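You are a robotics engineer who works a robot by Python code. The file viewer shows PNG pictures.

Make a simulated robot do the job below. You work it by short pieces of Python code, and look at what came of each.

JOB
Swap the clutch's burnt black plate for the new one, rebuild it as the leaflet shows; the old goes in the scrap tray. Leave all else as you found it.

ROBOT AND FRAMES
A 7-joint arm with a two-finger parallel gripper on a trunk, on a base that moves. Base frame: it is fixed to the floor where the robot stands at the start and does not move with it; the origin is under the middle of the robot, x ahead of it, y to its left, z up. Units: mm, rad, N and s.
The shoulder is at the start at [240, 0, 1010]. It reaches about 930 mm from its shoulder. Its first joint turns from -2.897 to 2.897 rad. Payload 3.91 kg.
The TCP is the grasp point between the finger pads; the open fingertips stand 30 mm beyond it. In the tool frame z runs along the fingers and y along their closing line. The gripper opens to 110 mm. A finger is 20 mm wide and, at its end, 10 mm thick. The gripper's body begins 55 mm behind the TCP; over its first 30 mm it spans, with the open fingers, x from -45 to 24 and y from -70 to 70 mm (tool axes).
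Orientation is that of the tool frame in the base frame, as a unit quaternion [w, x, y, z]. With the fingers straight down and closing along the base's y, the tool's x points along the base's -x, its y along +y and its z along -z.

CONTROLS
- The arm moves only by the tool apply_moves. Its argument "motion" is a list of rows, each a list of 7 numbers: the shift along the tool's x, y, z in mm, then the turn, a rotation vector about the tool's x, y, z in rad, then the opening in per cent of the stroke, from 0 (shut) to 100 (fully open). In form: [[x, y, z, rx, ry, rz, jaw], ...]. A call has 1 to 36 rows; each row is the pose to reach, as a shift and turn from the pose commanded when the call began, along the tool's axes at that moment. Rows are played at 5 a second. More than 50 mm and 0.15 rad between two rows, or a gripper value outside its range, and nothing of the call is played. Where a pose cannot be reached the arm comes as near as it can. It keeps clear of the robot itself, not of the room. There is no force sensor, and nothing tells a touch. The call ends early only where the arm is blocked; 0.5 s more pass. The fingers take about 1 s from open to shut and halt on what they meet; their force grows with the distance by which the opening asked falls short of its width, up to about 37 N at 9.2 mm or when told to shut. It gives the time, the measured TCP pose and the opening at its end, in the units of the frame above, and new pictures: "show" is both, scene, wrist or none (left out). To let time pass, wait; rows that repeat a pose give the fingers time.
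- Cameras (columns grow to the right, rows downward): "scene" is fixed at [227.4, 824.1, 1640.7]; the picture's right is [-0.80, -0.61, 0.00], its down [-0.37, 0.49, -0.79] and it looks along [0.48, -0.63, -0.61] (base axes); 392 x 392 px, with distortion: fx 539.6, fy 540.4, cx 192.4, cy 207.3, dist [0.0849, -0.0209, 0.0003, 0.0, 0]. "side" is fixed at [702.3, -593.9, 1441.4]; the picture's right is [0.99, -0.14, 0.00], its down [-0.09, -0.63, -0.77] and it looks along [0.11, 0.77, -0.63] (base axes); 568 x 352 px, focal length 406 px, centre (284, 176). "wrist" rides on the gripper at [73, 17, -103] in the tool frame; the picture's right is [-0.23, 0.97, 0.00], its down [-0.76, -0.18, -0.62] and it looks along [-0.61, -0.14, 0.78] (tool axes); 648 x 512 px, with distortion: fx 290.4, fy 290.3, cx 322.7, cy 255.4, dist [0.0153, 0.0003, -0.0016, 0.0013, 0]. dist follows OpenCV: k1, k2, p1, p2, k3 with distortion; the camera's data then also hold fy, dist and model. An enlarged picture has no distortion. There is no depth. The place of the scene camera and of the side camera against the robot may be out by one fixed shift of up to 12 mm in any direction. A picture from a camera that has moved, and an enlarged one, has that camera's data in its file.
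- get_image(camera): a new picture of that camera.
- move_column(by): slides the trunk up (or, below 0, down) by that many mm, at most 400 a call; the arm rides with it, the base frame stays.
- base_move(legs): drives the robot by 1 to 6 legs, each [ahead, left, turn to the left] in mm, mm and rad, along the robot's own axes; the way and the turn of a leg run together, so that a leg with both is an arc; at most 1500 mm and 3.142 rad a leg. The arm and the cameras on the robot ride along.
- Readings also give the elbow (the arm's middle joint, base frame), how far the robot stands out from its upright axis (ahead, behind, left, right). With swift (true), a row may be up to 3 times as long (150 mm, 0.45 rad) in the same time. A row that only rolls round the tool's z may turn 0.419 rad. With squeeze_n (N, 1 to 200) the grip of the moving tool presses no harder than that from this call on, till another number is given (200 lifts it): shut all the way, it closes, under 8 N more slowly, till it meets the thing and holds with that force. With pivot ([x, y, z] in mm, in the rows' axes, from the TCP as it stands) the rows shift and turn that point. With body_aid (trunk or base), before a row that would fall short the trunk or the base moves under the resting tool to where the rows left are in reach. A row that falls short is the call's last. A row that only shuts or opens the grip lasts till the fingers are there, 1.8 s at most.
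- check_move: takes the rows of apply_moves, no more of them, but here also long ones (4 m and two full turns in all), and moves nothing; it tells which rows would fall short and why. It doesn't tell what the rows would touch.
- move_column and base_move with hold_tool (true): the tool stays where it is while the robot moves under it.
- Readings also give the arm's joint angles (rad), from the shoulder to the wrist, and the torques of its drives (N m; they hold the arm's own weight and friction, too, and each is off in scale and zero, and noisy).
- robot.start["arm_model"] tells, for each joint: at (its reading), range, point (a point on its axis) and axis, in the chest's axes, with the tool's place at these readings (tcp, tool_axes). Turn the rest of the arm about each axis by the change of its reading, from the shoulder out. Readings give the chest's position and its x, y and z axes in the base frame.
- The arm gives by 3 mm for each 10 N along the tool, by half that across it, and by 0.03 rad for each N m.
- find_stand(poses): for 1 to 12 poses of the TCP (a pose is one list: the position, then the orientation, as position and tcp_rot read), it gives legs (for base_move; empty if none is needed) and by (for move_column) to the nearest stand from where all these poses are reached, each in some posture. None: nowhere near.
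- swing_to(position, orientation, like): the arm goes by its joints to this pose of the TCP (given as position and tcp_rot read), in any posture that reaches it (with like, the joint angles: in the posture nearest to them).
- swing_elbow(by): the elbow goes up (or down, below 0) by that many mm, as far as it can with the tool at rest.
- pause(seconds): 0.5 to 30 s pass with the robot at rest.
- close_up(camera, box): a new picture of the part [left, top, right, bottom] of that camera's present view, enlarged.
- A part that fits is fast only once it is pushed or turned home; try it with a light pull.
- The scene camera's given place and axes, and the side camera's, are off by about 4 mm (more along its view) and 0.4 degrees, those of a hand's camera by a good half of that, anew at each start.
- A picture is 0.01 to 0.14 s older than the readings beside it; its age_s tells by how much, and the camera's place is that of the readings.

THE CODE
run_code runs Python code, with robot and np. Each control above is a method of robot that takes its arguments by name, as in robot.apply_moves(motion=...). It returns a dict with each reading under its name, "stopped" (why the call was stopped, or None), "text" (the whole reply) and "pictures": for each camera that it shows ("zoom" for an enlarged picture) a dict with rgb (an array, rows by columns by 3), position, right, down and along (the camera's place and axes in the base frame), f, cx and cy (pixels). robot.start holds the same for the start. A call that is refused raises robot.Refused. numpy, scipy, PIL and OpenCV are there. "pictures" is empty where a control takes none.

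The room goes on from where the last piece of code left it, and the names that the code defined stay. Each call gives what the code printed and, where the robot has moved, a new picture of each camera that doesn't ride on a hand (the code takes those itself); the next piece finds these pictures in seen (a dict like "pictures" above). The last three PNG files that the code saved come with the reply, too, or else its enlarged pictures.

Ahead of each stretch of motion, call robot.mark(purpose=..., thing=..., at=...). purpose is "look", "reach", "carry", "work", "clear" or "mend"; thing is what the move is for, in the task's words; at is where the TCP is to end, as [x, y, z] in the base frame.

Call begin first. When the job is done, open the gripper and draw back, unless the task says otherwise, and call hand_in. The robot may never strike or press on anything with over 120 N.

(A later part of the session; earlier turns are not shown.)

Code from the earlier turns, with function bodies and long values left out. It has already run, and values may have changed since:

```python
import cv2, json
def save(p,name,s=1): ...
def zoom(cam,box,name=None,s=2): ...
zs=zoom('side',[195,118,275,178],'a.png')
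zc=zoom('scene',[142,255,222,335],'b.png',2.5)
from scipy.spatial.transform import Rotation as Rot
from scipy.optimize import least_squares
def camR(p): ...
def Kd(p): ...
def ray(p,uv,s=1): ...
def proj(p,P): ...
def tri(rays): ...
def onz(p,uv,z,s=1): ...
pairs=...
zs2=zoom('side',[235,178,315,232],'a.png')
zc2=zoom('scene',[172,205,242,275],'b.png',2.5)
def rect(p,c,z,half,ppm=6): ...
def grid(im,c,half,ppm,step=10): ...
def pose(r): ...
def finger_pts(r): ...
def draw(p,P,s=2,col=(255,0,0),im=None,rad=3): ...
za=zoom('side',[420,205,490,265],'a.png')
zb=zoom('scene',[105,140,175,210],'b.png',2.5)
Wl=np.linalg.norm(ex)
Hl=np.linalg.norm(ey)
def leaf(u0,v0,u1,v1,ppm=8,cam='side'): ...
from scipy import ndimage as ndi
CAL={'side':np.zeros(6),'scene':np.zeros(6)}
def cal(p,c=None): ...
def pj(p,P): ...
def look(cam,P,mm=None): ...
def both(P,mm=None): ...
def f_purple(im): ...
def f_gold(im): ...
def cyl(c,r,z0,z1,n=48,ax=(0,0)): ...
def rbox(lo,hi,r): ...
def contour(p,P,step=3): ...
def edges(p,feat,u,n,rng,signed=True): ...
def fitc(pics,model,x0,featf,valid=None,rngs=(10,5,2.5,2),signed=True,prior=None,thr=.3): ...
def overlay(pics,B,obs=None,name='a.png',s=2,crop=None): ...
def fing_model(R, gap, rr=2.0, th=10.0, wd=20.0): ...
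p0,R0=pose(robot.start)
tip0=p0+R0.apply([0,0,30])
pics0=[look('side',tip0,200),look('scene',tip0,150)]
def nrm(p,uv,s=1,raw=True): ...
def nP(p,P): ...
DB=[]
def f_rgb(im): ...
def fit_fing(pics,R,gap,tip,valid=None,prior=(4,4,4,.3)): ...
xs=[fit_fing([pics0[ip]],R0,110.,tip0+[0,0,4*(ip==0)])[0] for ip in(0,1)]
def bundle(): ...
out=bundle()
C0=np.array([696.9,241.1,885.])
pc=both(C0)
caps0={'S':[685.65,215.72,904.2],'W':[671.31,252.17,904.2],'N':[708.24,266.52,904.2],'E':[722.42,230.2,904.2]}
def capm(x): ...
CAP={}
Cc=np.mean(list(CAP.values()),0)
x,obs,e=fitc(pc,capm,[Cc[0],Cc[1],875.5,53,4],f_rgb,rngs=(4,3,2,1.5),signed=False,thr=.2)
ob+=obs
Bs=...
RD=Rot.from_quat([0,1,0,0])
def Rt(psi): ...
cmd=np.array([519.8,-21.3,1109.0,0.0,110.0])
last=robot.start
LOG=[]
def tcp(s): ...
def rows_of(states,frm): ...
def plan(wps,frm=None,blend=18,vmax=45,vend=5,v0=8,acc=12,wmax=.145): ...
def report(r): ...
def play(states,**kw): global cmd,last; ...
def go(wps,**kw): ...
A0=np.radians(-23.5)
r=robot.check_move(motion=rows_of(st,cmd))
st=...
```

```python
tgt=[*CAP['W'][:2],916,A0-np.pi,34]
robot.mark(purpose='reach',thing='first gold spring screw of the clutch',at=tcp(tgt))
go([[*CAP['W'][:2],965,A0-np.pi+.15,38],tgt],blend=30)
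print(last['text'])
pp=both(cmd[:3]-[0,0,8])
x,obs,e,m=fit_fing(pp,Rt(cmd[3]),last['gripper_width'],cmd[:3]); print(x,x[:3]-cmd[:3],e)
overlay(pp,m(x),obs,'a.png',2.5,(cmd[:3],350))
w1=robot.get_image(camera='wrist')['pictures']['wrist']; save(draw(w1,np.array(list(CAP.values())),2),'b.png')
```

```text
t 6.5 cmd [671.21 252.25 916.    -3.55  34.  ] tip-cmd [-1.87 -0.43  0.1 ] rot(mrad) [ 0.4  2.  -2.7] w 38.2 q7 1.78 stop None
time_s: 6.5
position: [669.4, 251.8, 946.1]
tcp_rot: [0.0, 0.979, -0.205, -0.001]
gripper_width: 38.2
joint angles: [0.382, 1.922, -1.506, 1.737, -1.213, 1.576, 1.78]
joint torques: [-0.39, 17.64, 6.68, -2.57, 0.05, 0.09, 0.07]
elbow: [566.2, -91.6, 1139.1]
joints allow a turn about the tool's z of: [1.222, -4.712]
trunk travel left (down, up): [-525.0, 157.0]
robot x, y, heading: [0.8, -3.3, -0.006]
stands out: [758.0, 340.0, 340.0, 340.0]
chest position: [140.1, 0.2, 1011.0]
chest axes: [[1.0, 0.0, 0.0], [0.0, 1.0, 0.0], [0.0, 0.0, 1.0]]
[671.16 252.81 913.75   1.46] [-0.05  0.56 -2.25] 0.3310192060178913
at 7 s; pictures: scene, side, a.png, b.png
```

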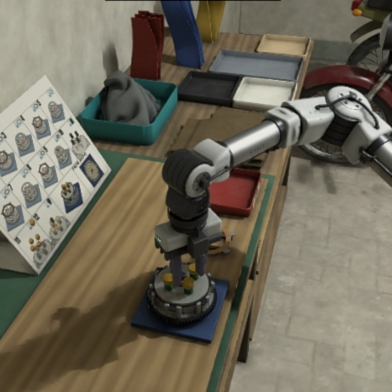

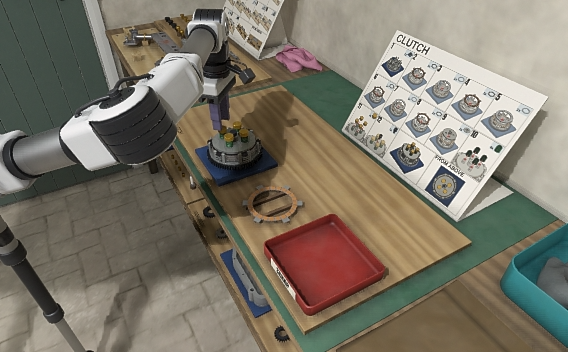

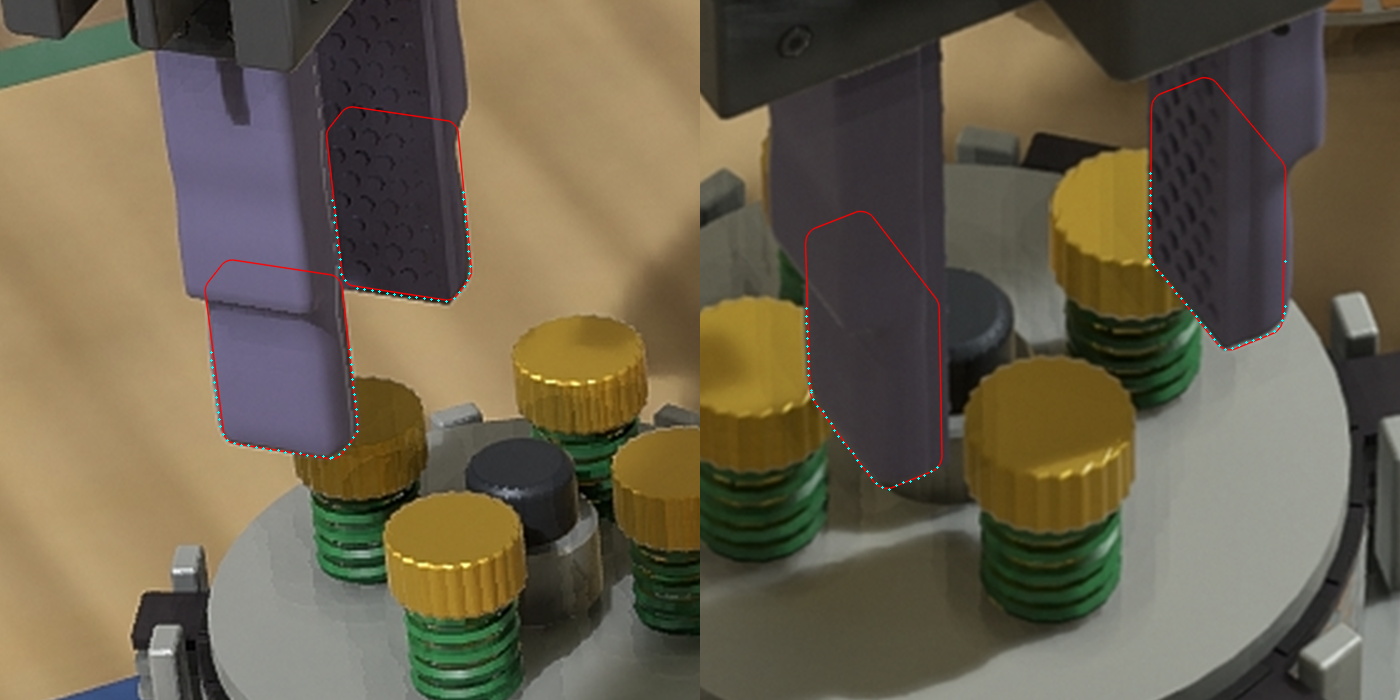

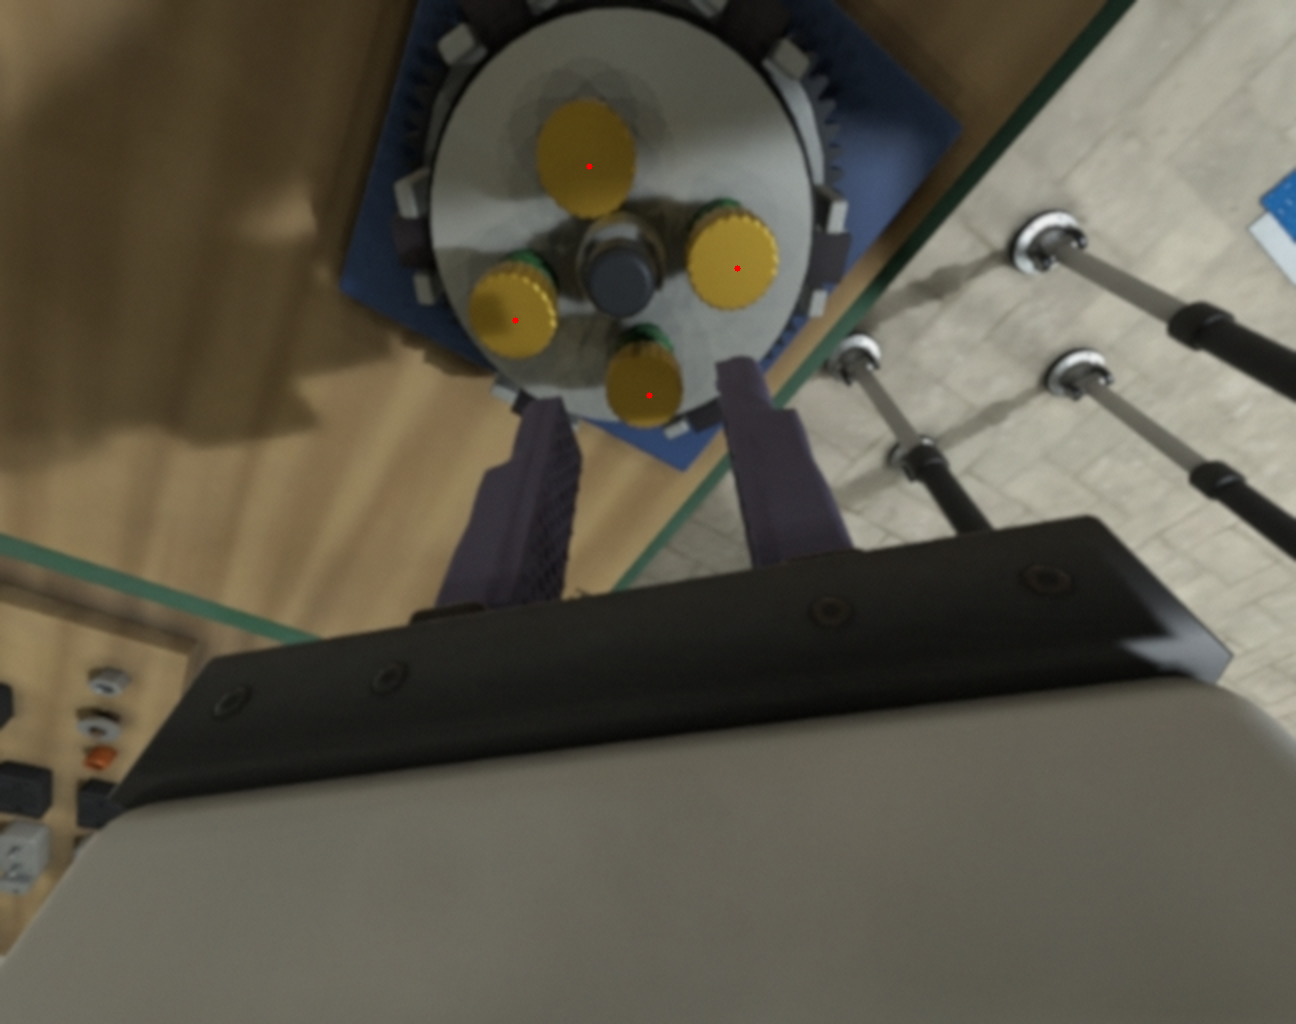

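```python
r=robot.get_image(camera='wrist'); print(r['text']); print(r.keys())
pp=both(cmd[:3]-[0,0,8])
x,obs,e,m=fit_fing(pp,Rt(cmd[3]),34,cmd[:3],prior=(4,4,4,4)); print(x,x[:3]-cmd[:3],e)
overlay(pp,m(x),obs,'a.png',3.5,(cmd[:3],350))
```

```text
taken
dict_keys(['stopped', 'text', 'taken', 'pictures'])
[671.12 252.8  913.72   5.71] [-0.09  0.55 -2.28] 0.3664595690369859
at 7 s; pictures: a.png
```

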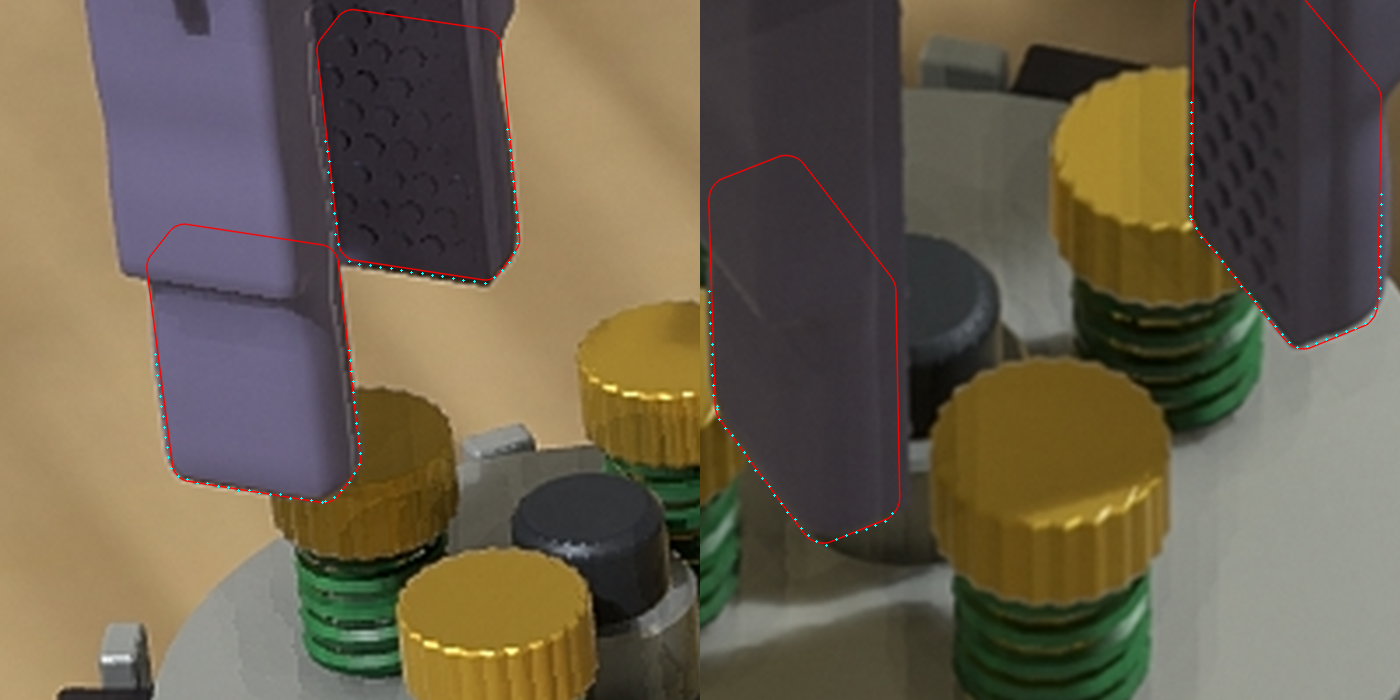

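```python
FP=dict(r1=.8,r2=3.,th=9.5,wd=20.,dz=0.)
def fbody(h,r1,r2,th,wd,dz):
    return np.vstack([rbox([-wd/2,h,-30],[wd/2,h+2.5,0],r1),rbox([-wd/2,h-1+0,-30],[wd/2,h+th,dz],r2)+[0,0,0]])
def fbody(h,r1,r2,th,wd,dz):
    A=rbox([-wd/2,h,-30],[wd/2,h+3,0],r1); B=rbox([-wd/2,h,-30],[wd/2,h+th,dz],r2)
    return np.vstack([A,B])
def fmodel(R,gap,free=False):
    def m(x):
        P=fbody((gap+x[3])/2,*(x[4:9] if free else FP.values()))
        return [x[:3]+R.apply(P),x[:3]+R.apply(P*[1,-1,1])]
    return m
vv=lambda ip,ib,X,x:X[:,2]<x[2]+17
for pics,R,g,t in [(pp,Rt(cmd[3]),38.2,x[:3]),(pics0,R0,110.1,tip0)]:
    pics=[cal(p) for p in pics]
    m=fmodel(R,g,True)
    y,obs,e=fitc(pics,m,[*t,0,*FP.values()],f_rgb,vv,rngs=(3,2.5,2,1.5),signed=False,prior=[5,5,5,2,.3,1,1,1,.3],thr=.15); print(y,e)
    overlay(pics,m(y),obs,'a.png' if g<50 else 'b.png',3.5 if g<50 else 2,(t,350))
```

```text
[670.93 252.61 913.67  -0.16   1.55   1.69  11.04  19.91  -1.02] 0.2226323536207153
[ 519.65  -21.02 1108.56    2.05    2.45    2.95   10.12   20.6    -1.16] 0.2305551793871562
at 7 s; pictures: a.png, b.png
```

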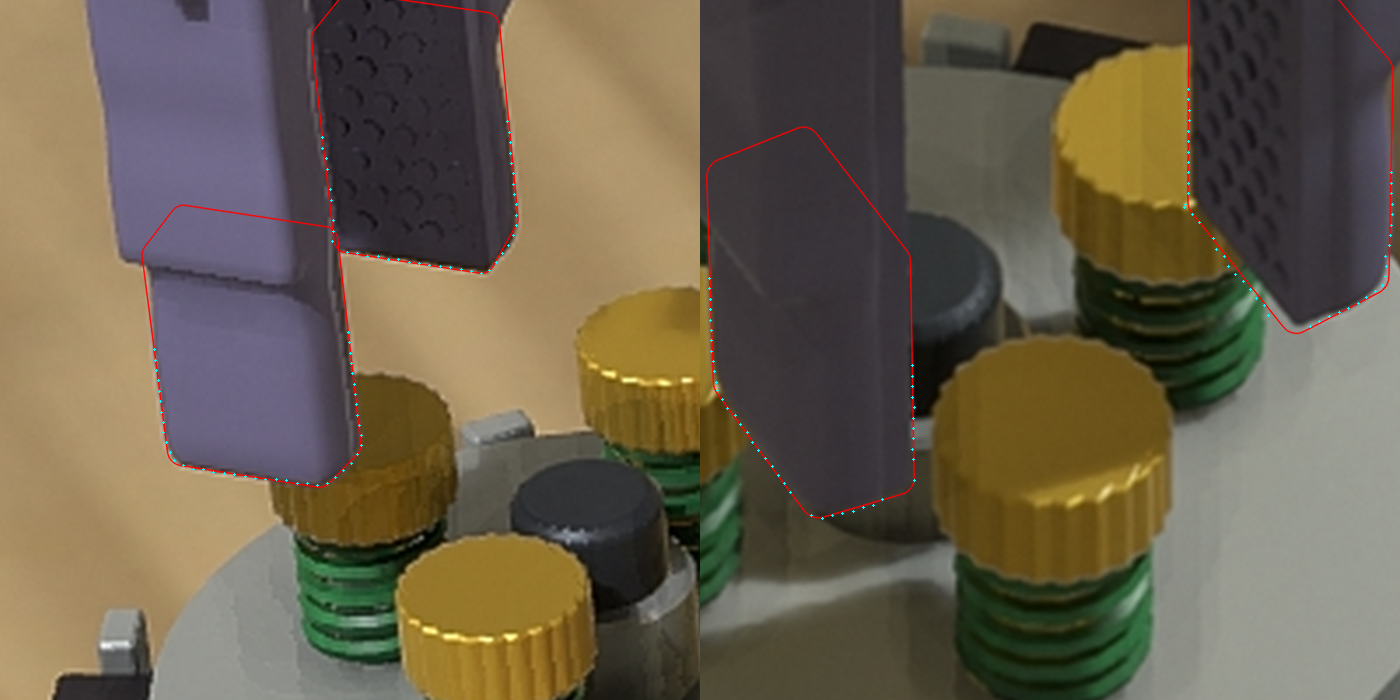

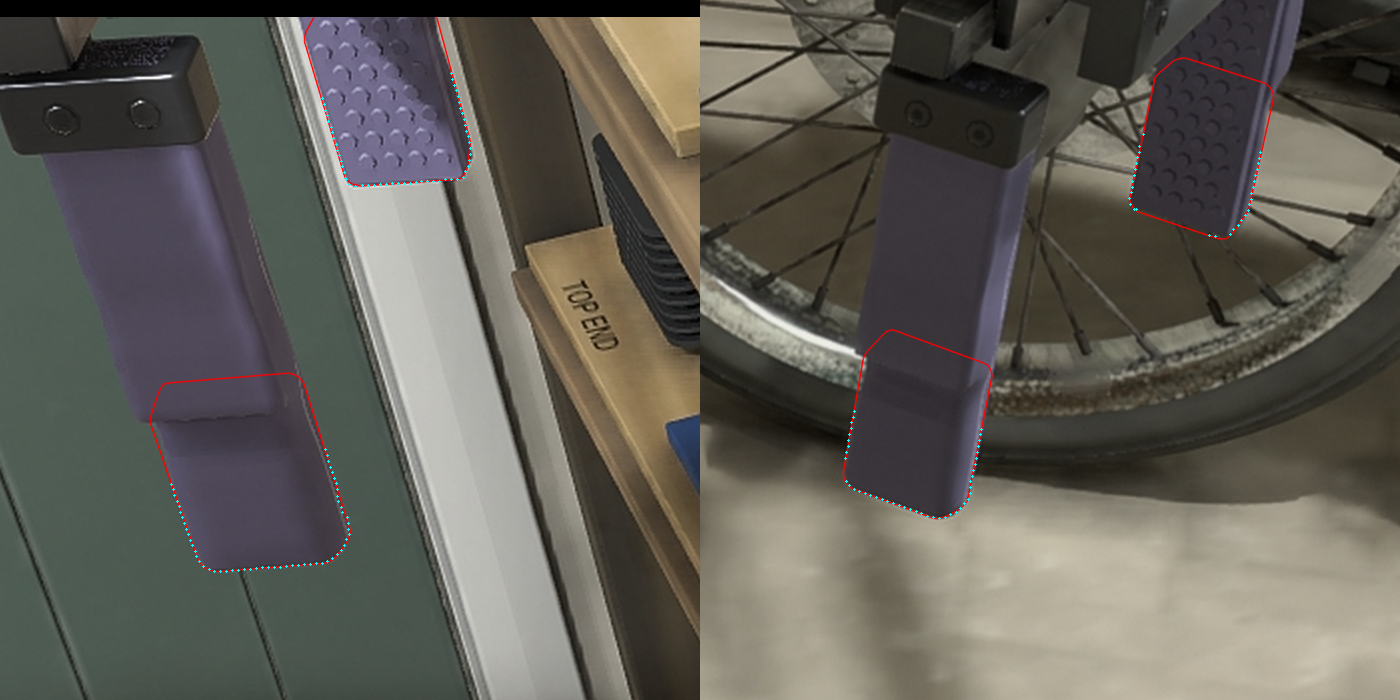

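```python
FP.update(r1=1.0,r2=2.2,th=10.,wd=20.,dz=-.4)
def fit_fing(pics,R,gap,tip,valid=None,prior=(4,4,4,1),zmax=17):
    m=fmodel(R,gap)
    v=lambda ip,ib,X,x:(X[:,2]<x[2]+zmax)&(True if valid is None else valid(ip,ib,X,x))
    x,obs,e=fitc(pics,m,[*tip,0],f_purple,v,rngs=(8,4,3),prior=prior)
    x,obs,e=fitc(pics,m,x,f_rgb,v,rngs=(1.5,1.25),signed=False,prior=prior,thr=.15)
    return x,obs,e,m
x,obs,e,m=fit_fing(pp,Rt(cmd[3]),38.2,cmd[:3]); print(x,e)
DB.append([nP(pp[0],x[:3]),nP(pp[1],x[:3]),cmd[:3].copy(),.4,.3])
out=bundle(); print(CAL,out[-2:],out[-4])
pc=[cal(p) for p in pc]
def capfix(x): return [cyl(x[:3],10.95,-9.8,0)]
for i,k in enumerate(['S','W','N','E']):
    x,obs,e=fitc(pc,capfix,out[i][0],f_rgb,rngs=(3,2,1.5),signed=False,thr=.2); CAP[k]=x; print(k,x,e)
Cc=np.mean(list(CAP.values()),0); print(Cc, out[4][0])
```

```text
[671.04 252.55 913.89   1.67] 0.21045141062267933
{'side': array([-0.25, -1.56, -2.72,  0.9 , -2.13,  2.8 ]), 'scene': array([ 2.58, -2.99,  0.23,  1.16, -1.64, -2.72])} [(array([ 519.91,  -21.14, 1109.61]), [np.float64(0.01598301572604613), np.float64(0.015983015725996984)]), (array([671.19, 252.24, 915.91]), [np.float64(0.011132573720940751), np.float64(0.011132573721125956)])] (array([1157.6 , -102.11,  814.97]), [np.float64(0.07325220973884053), np.float64(0.073252209738492)])
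S [685.58 215.36 906.35] 0.26197192996566443
W [671.37 251.98 906.16] 0.2511119122625292
N [708.19 266.41 906.17] 0.2664603218082065
E [722.43 229.93 906.32] 0.261581288124649
[696.89 240.92 906.25] [696.94 240.75 900.29]
at 7 s; pictures: none, as the robot has not moved
```

```python
def go(wps,jaw=None,jaw_at=0.0,**kw):
    "wps: x,y,z,yaw ; jaw: one step of the opening, at that share of the way"
    ak={k:kw.pop(k) for k in('squeeze_n',) if k in kw}
    return play(seq(wps,jaw,jaw_at,**kw),**ak)
def seq(wps,jaw=None,jaw_at=0.0,frm=None,**kw):
    frm=cmd if frm is None else frm
    st=plan([[*w[:4],frm[4]] for w in wps],frm=frm,**kw)
    if jaw is not None:
        for s in st[min(len(st)-1,int(jaw_at*len(st))):]: s[4]=jaw
    return st
def grip(j,**kw): return play([np.r_[cmd[:4],j]],**kw)
ZG=901.6
robot.mark(purpose='reach',thing='first gold spring screw',at=tcp([*CAP['W'][:2],ZG]))
st=seq([[*CAP['W'][:2],ZG,cmd[3]]],vend=4)
play(st+[np.r_[st[-1][:4],0]])
print(last['joint torques'])
def view(P,name='a.png',h=330,s=3.5,B=[]):
    pp=both(P); overlay(pp,B,None,name,s,(P,h)); return pp
pp=view(CAP['W'],B=capfix(CAP['W']))
x,obs,e,m=fit_fing(pp,Rt(cmd[3]),last['gripper_width'],cmd[:3]); print(x,x[:3]-cmd[:3],e)
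def wz(name='b.png',off=(0,0,0),mm=90):
    z=look('wrist',cmd[:3]+np.array(off),mm); save(z,name,1.5); return z
z=wz()
```

```text
t 8.0 cmd [671.37 251.98 901.6   -3.55   0.  ] tip-cmd [ 0.77  1.43 -1.5 ] rot(mrad) [ 0.4  2.  -2.7] w 20.2 q7 1.784 stop None
[0.49, 16.71, 6.81, -1.68, 0.07, 0.43, 0.04]
[672.01 251.74 901.48   1.62] [ 0.64 -0.23 -0.12] 0.17951455208630035
at 8 s; pictures: scene, side, a.png, b.png
```

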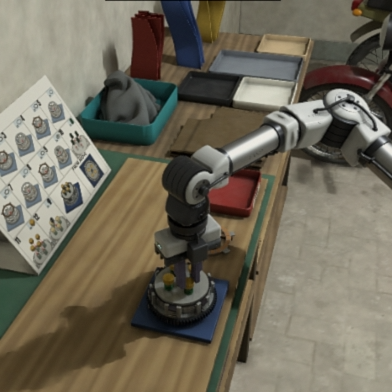

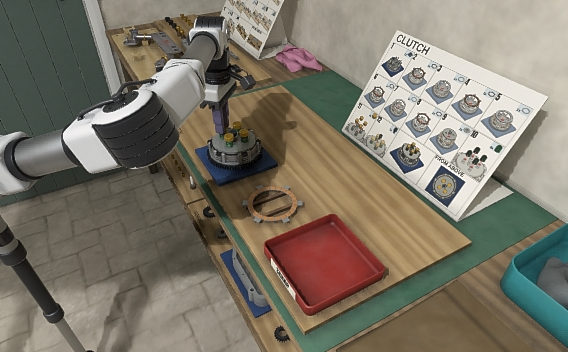

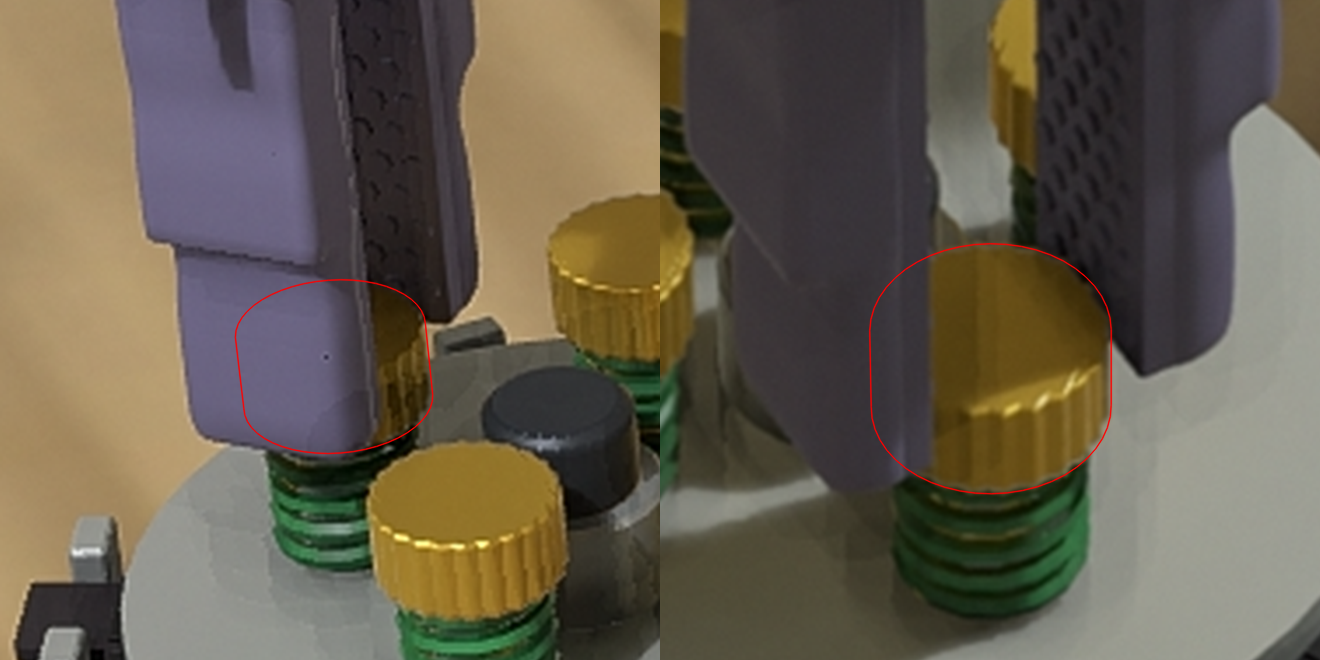

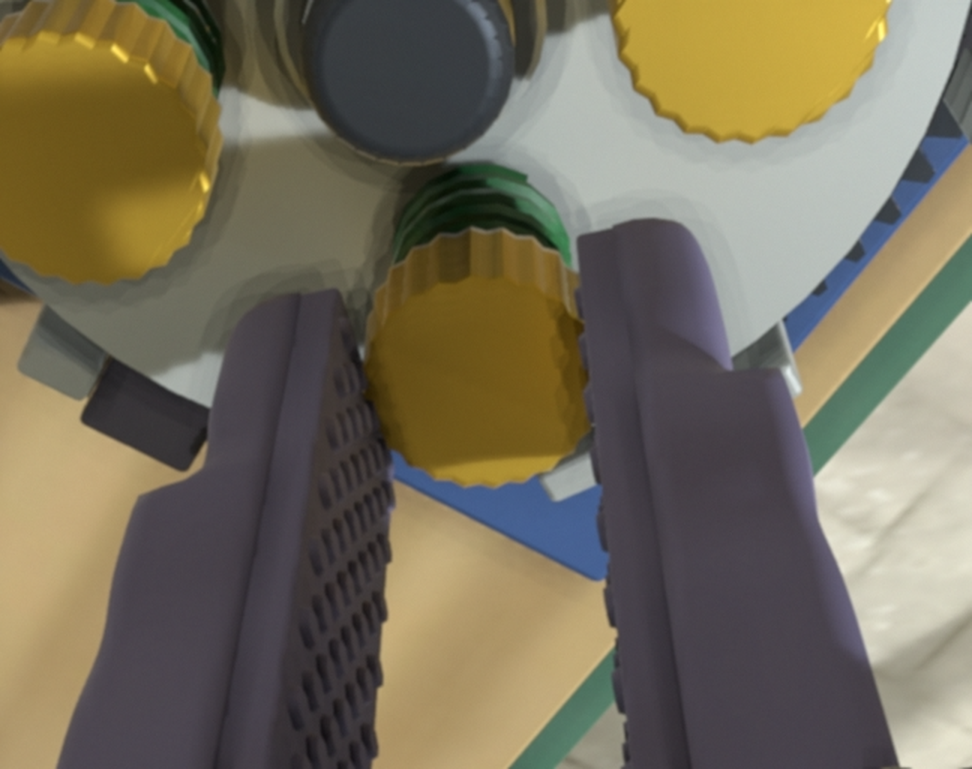

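```python
def roll(dpsi,dz=0,step=.2,frm=None):
    frm=cmd if frm is None else frm
    n=int(np.ceil(abs(dpsi)/step)); 
    return [frm+np.array([0,0,dz,dpsi,0])*(k+1)/n for k in range(n)]
robot.mark(purpose='work',thing='unscrew the first gold spring screw',at=tcp(cmd+[0,0,.6,0,0]))
play(roll(np.pi/2,.6,.145)); print(last['joint torques'])
pp=view(CAP['W'],B=capfix(CAP['W'])+capfix(CAP['N'])+capfix(CAP['S']))
x,obs,e,m=fit_fing(pp,Rt(cmd[3]),last['gripper_width'],cmd[:3]); print(x,x[:3]-cmd[:3],e)
z=wz()
```

```text
t 10.7 cmd [671.37 251.98 902.2   -1.98   0.  ] tip-cmd [ 0.13 -0.43  0.2 ] rot(mrad) [ 5.   3.3 -2.9] w 20.1 q7 0.25 stop None
[0.13, 17.27, 7.5, -1.39, -0.32, 0.17, -0.03]
[671.03 251.68 903.11   1.71] [-0.34 -0.3   0.91] 0.2136629728980212
at 11 s; pictures: scene, side, a.png, b.png
```

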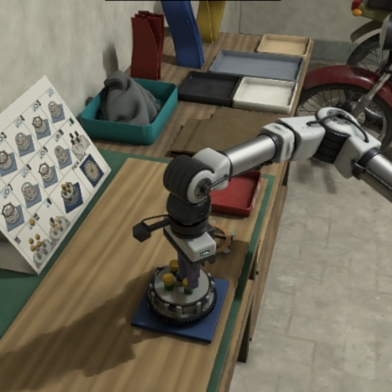

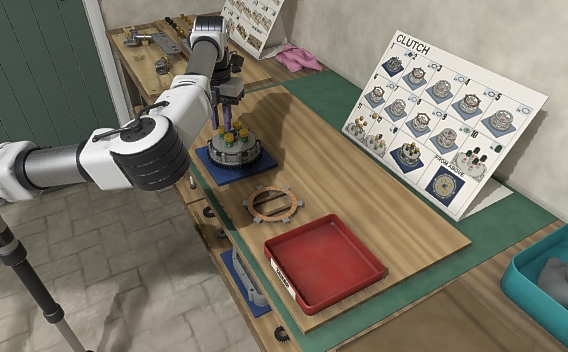

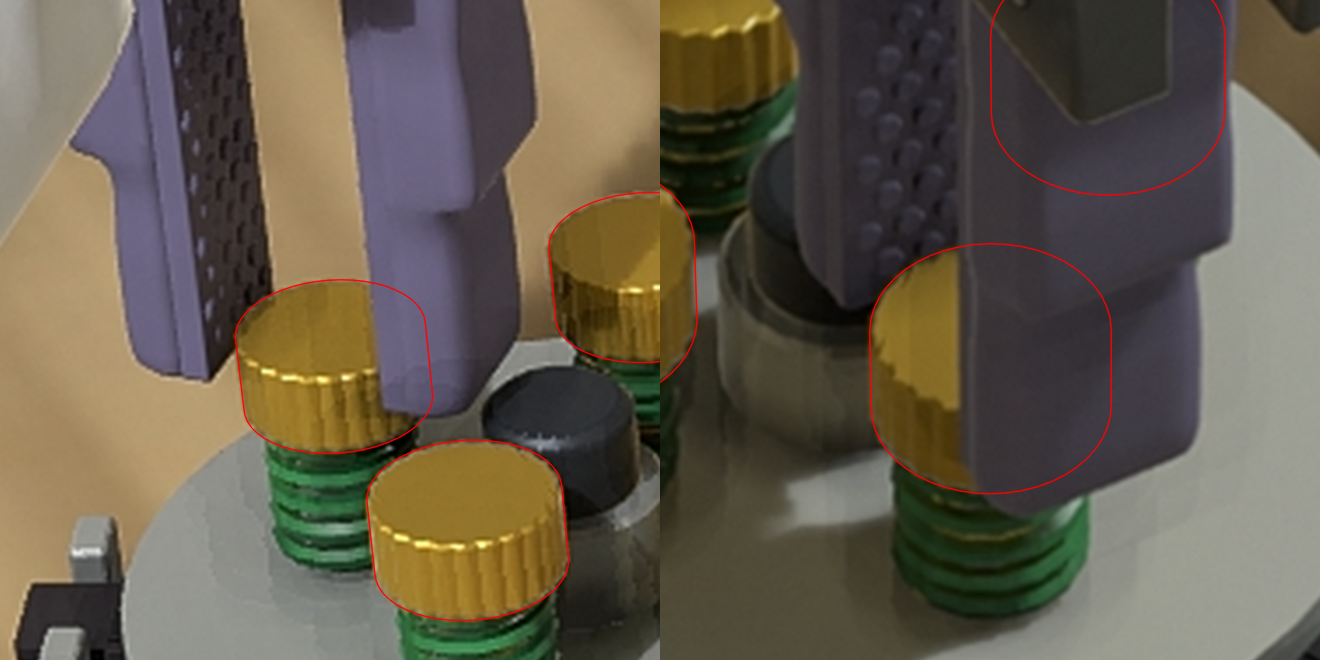

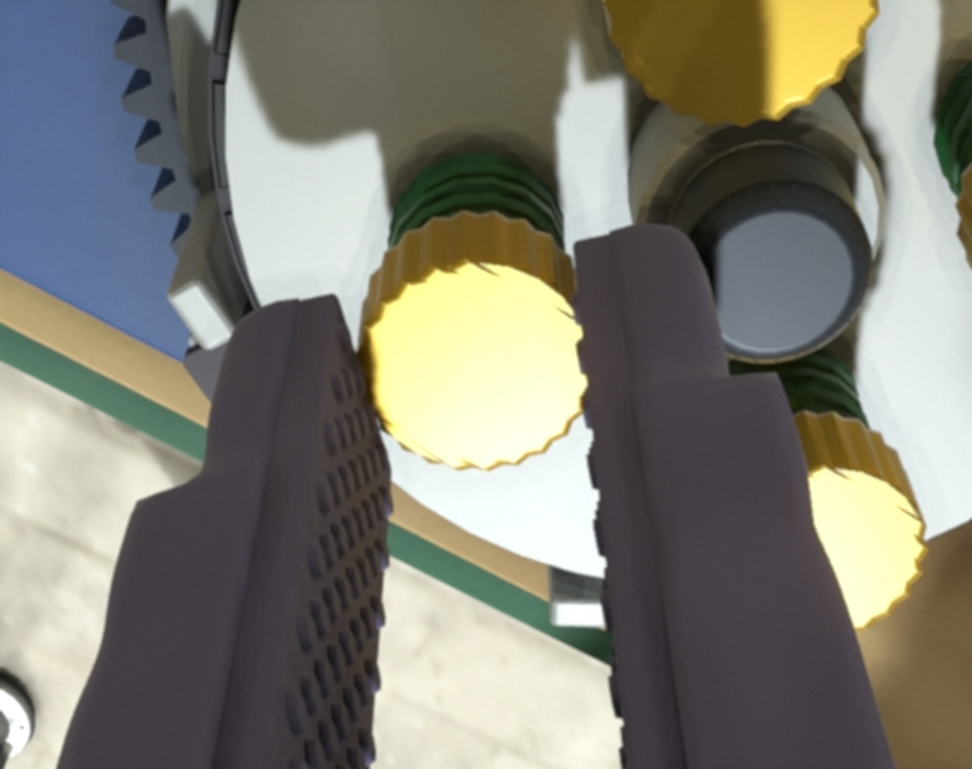

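```python
save(leaf(Wl*0.12,Hl*0.66,Wl*0.24,Hl*0.79,16,'scene'),'a.png')
zoom('side',[205,0,299,58],'b.png')
pq=both(CAP['W']); 
def crop(p,P,h=45,s=7):
    u=pj(p,P)[0]; M=np.array([[s,0,h*s-u[0]*s],[0,s,h*s-u[1]*s]]); return cv2.warpAffine(p['rgb'],M,(int(2*h*s),int(2*h*s)),flags=cv2.INTER_CUBIC)
c=CAP['W']-[0,0,12]
save(np.vstack([np.hstack([crop(pc[0],c,55,5),crop(pq[0],c,55,5)]),np.hstack([crop(pc[1],c,55,5),crop(pq[1],c,55,5)])]),'c.png')
```

```text
at 11 s; pictures: a.png, b.png, c.png
```

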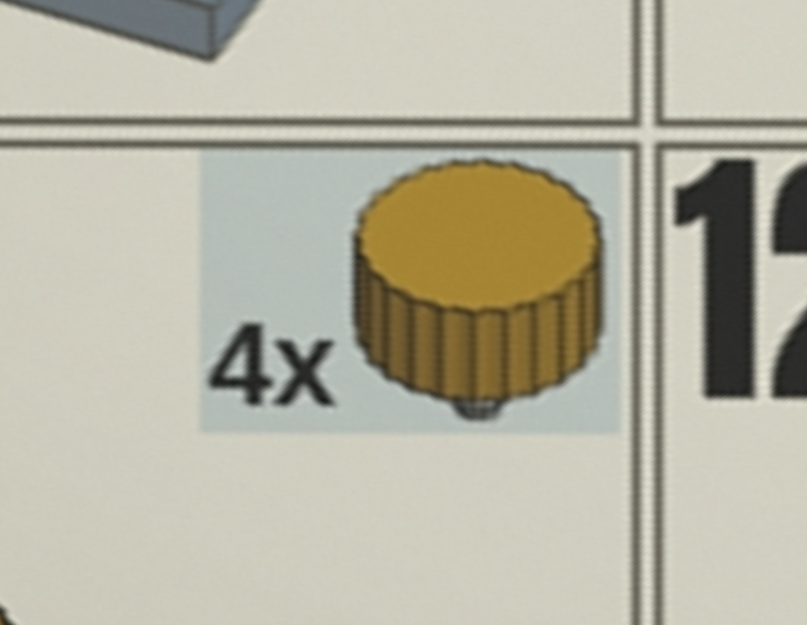

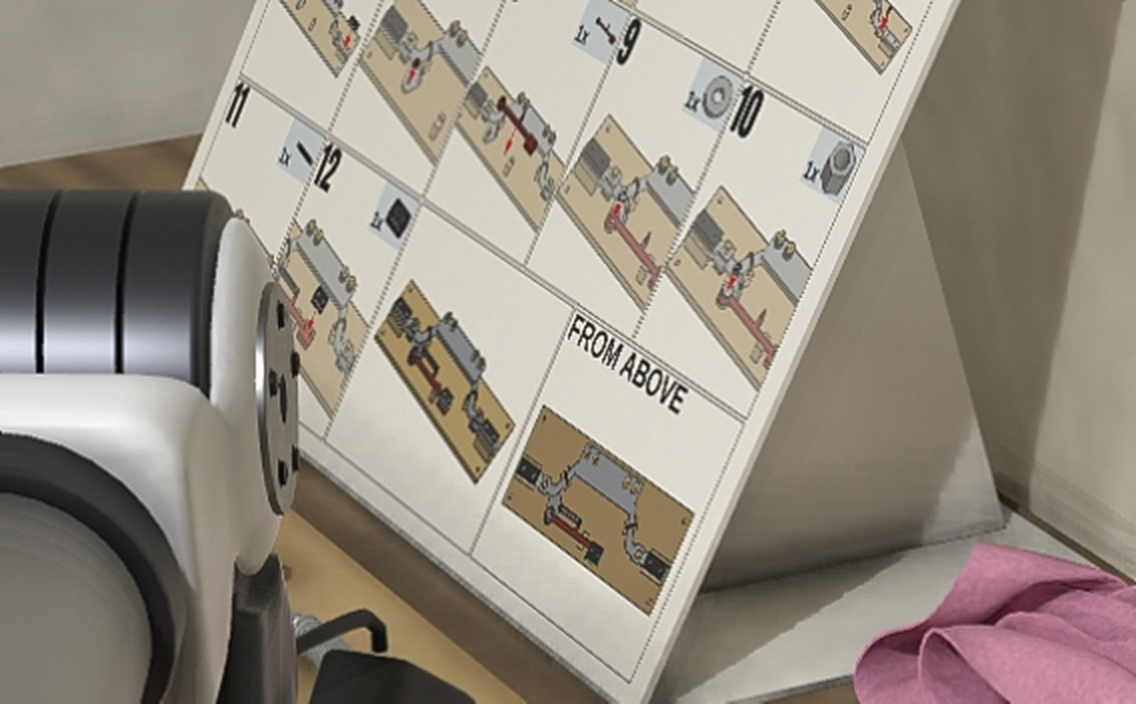

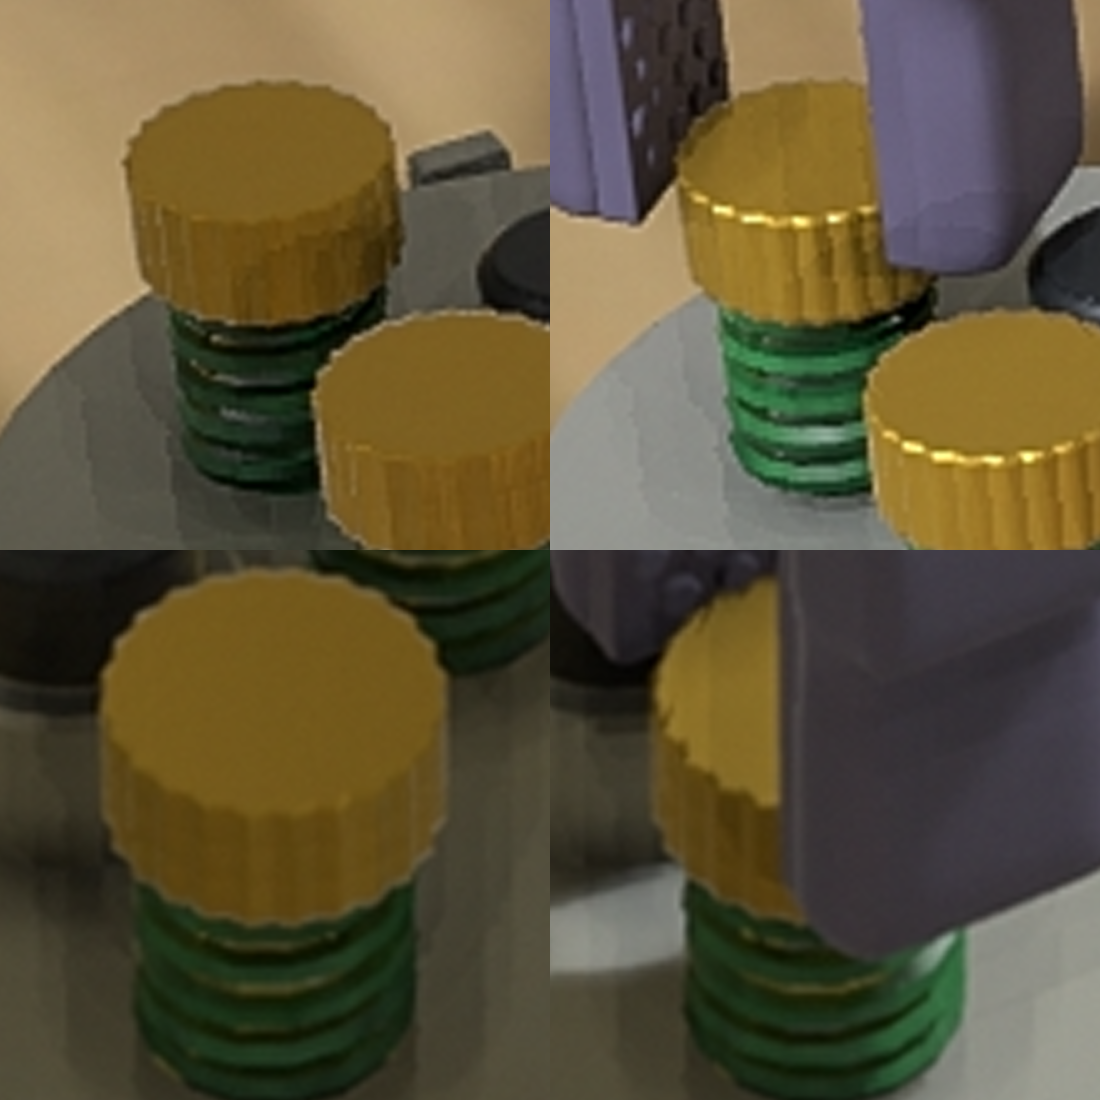

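```python
def capz(pics,c,z0):
    "fit the head on the edges that are not hidden by the fingers"
    msk=[ndi.binary_dilation(ndi.gaussian_filter(f_purple(p['rgb']),1)>.06,iterations=3) for p in pics]
    def v(ip,ib,X,x):
        u=np.round(pj(pics[ip],X)).astype(int); H,W=msk[ip].shape
        return ~msk[ip][np.clip(u[:,1],0,H-1),np.clip(u[:,0],0,W-1)]
    x,obs,e=fitc(pics,capfix,[c[0],c[1],z0],f_rgb,v,rngs=(3,2,1.5),signed=False,thr=.2,prior=[1,1,3])
    return x,obs,e
print(capz(pq,CAP['W'],906.3)[0],capz(pc,CAP['W'],906.3)[0])
play([cmd+[0,0,1,0,0],cmd+[0,0,2,0,0]]); print(last['joint torques'])
pp=both(CAP['W']); xc,obs,e=capz(pp,CAP['W'],907.3); print(xc,e)
overlay(pp,capfix(CAP['W']),obs,'a.png',4,(CAP['W'],330))
x,obs,e,m=fit_fing(pp,Rt(cmd[3]),last['gripper_width'],cmd[:3]); print(x,x[:3]-cmd[:3],e)
z=wz()
```

```text
[671.26 252.04 906.24] [671.36 251.99 906.18]
t 11.2 cmd [671.37 251.98 904.2   -1.98   0.  ] tip-cmd [ 0.17 -0.48 -1.8 ] rot(mrad) [ 3.3  2.2 -2.9] w 20.1 q7 0.25 stop None
[-0.14, 19.8, 9.39, -1.87, -0.01, 0.2, -0.03]
[671.27 252.04 906.23] 0.2180020184655646
[671.03 251.7  903.09   1.73] [-0.34 -0.28 -1.11] 0.21691851090802716
at 11 s; pictures: scene, side, a.png, b.png
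```

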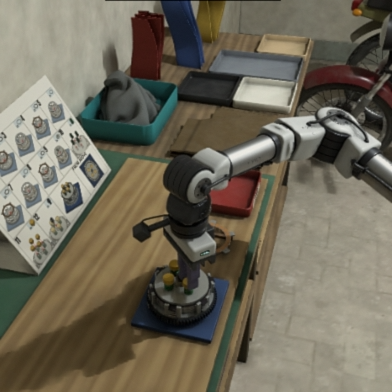

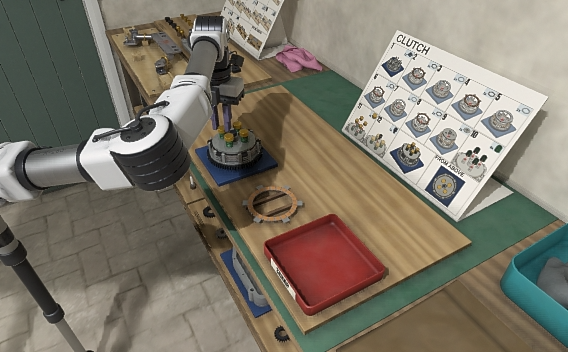

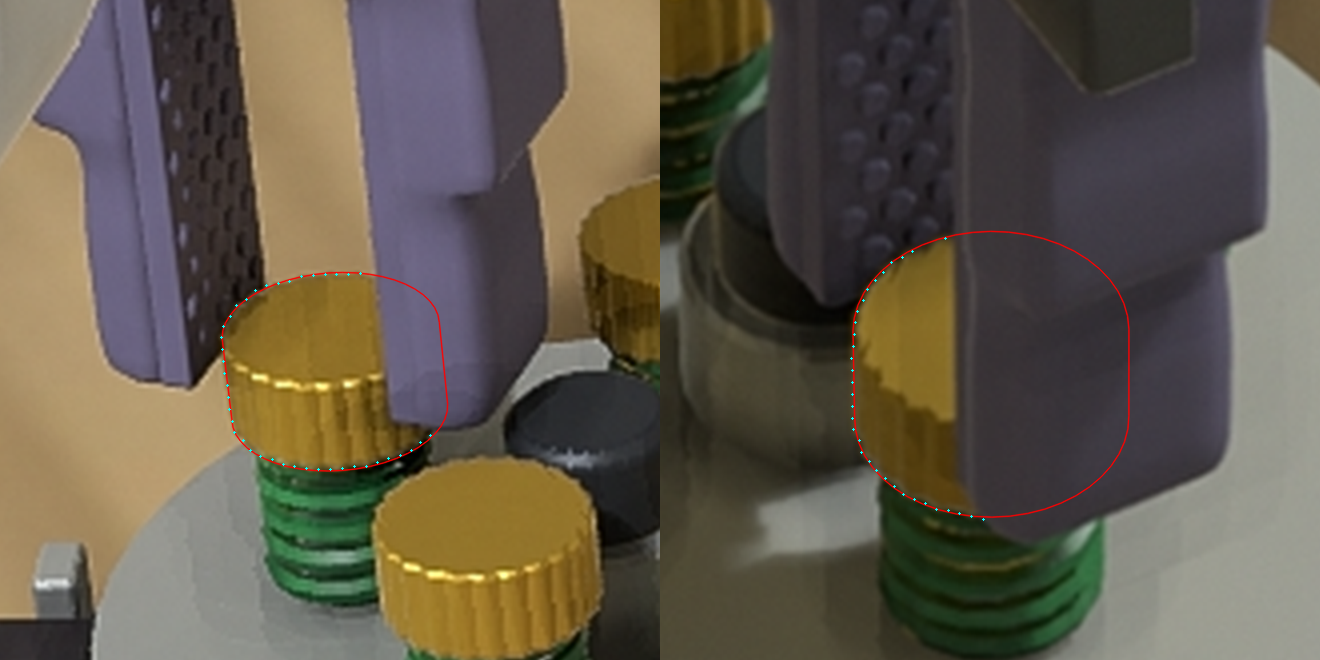

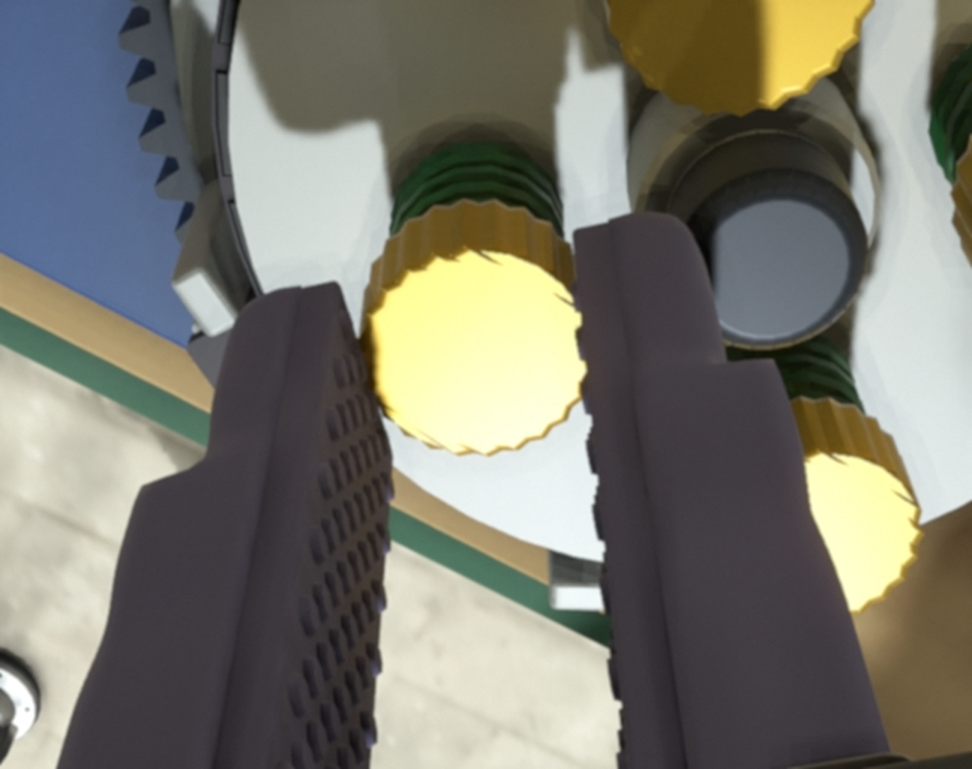

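```python
def wrect(ztop,c=None,half=16,ppm=20):
    c=cmd[:2] if c is None else c
    z=look('wrist',np.r_[c,ztop],60); return z,rect(z,c,ztop,half,ppm)
zA,rA=wrect(906.2); pA=both(CAP['W'])
robot.mark(purpose='work',thing='unscrew the first gold spring screw',at=tcp([*cmd[:2],902.2]))
st=roll(1.69,0,.145)
for s in st: s[2]=902.2
play(st); print(last['joint torques'])
pp=both(CAP['W']); xc,obs,e=capz(pp,CAP['W'],906.5); print(xc,e)
x,obs,e,m=fit_fing(pp,Rt(cmd[3]),last['gripper_width'],cmd[:3]); print(x,x[:3]-cmd[:3],e)
zB,rB=wrect(906.2); save(np.hstack([rA,rB]),'a.png')
c=CAP['W']-[0,0,8]
save(np.vstack([np.hstack([crop(pA[0],c,45,6),crop(pp[0],c,45,6)]),np.hstack([crop(pA[1],c,45,6),crop(pp[1],c,45,6)])]),'c.png')
```

```text
t 14.0 cmd [671.37 251.98 902.2   -0.29   0.  ] tip-cmd [ 0.74  0.28 -0.1 ] rot(mrad) [ 2.  -0.3 -6.1] w 20.2 q7 -1.424 stop None
[-0.72, 17.61, 7.42, -0.33, 0.16, 0.22, -0.32]
[671.35 252.19 906.35] 0.2618618984468521
[672.   251.83 903.05   1.86] [ 0.63 -0.15  0.85] 0.21467074102996409
at 14 s; pictures: scene, side, a.png, c.png
```

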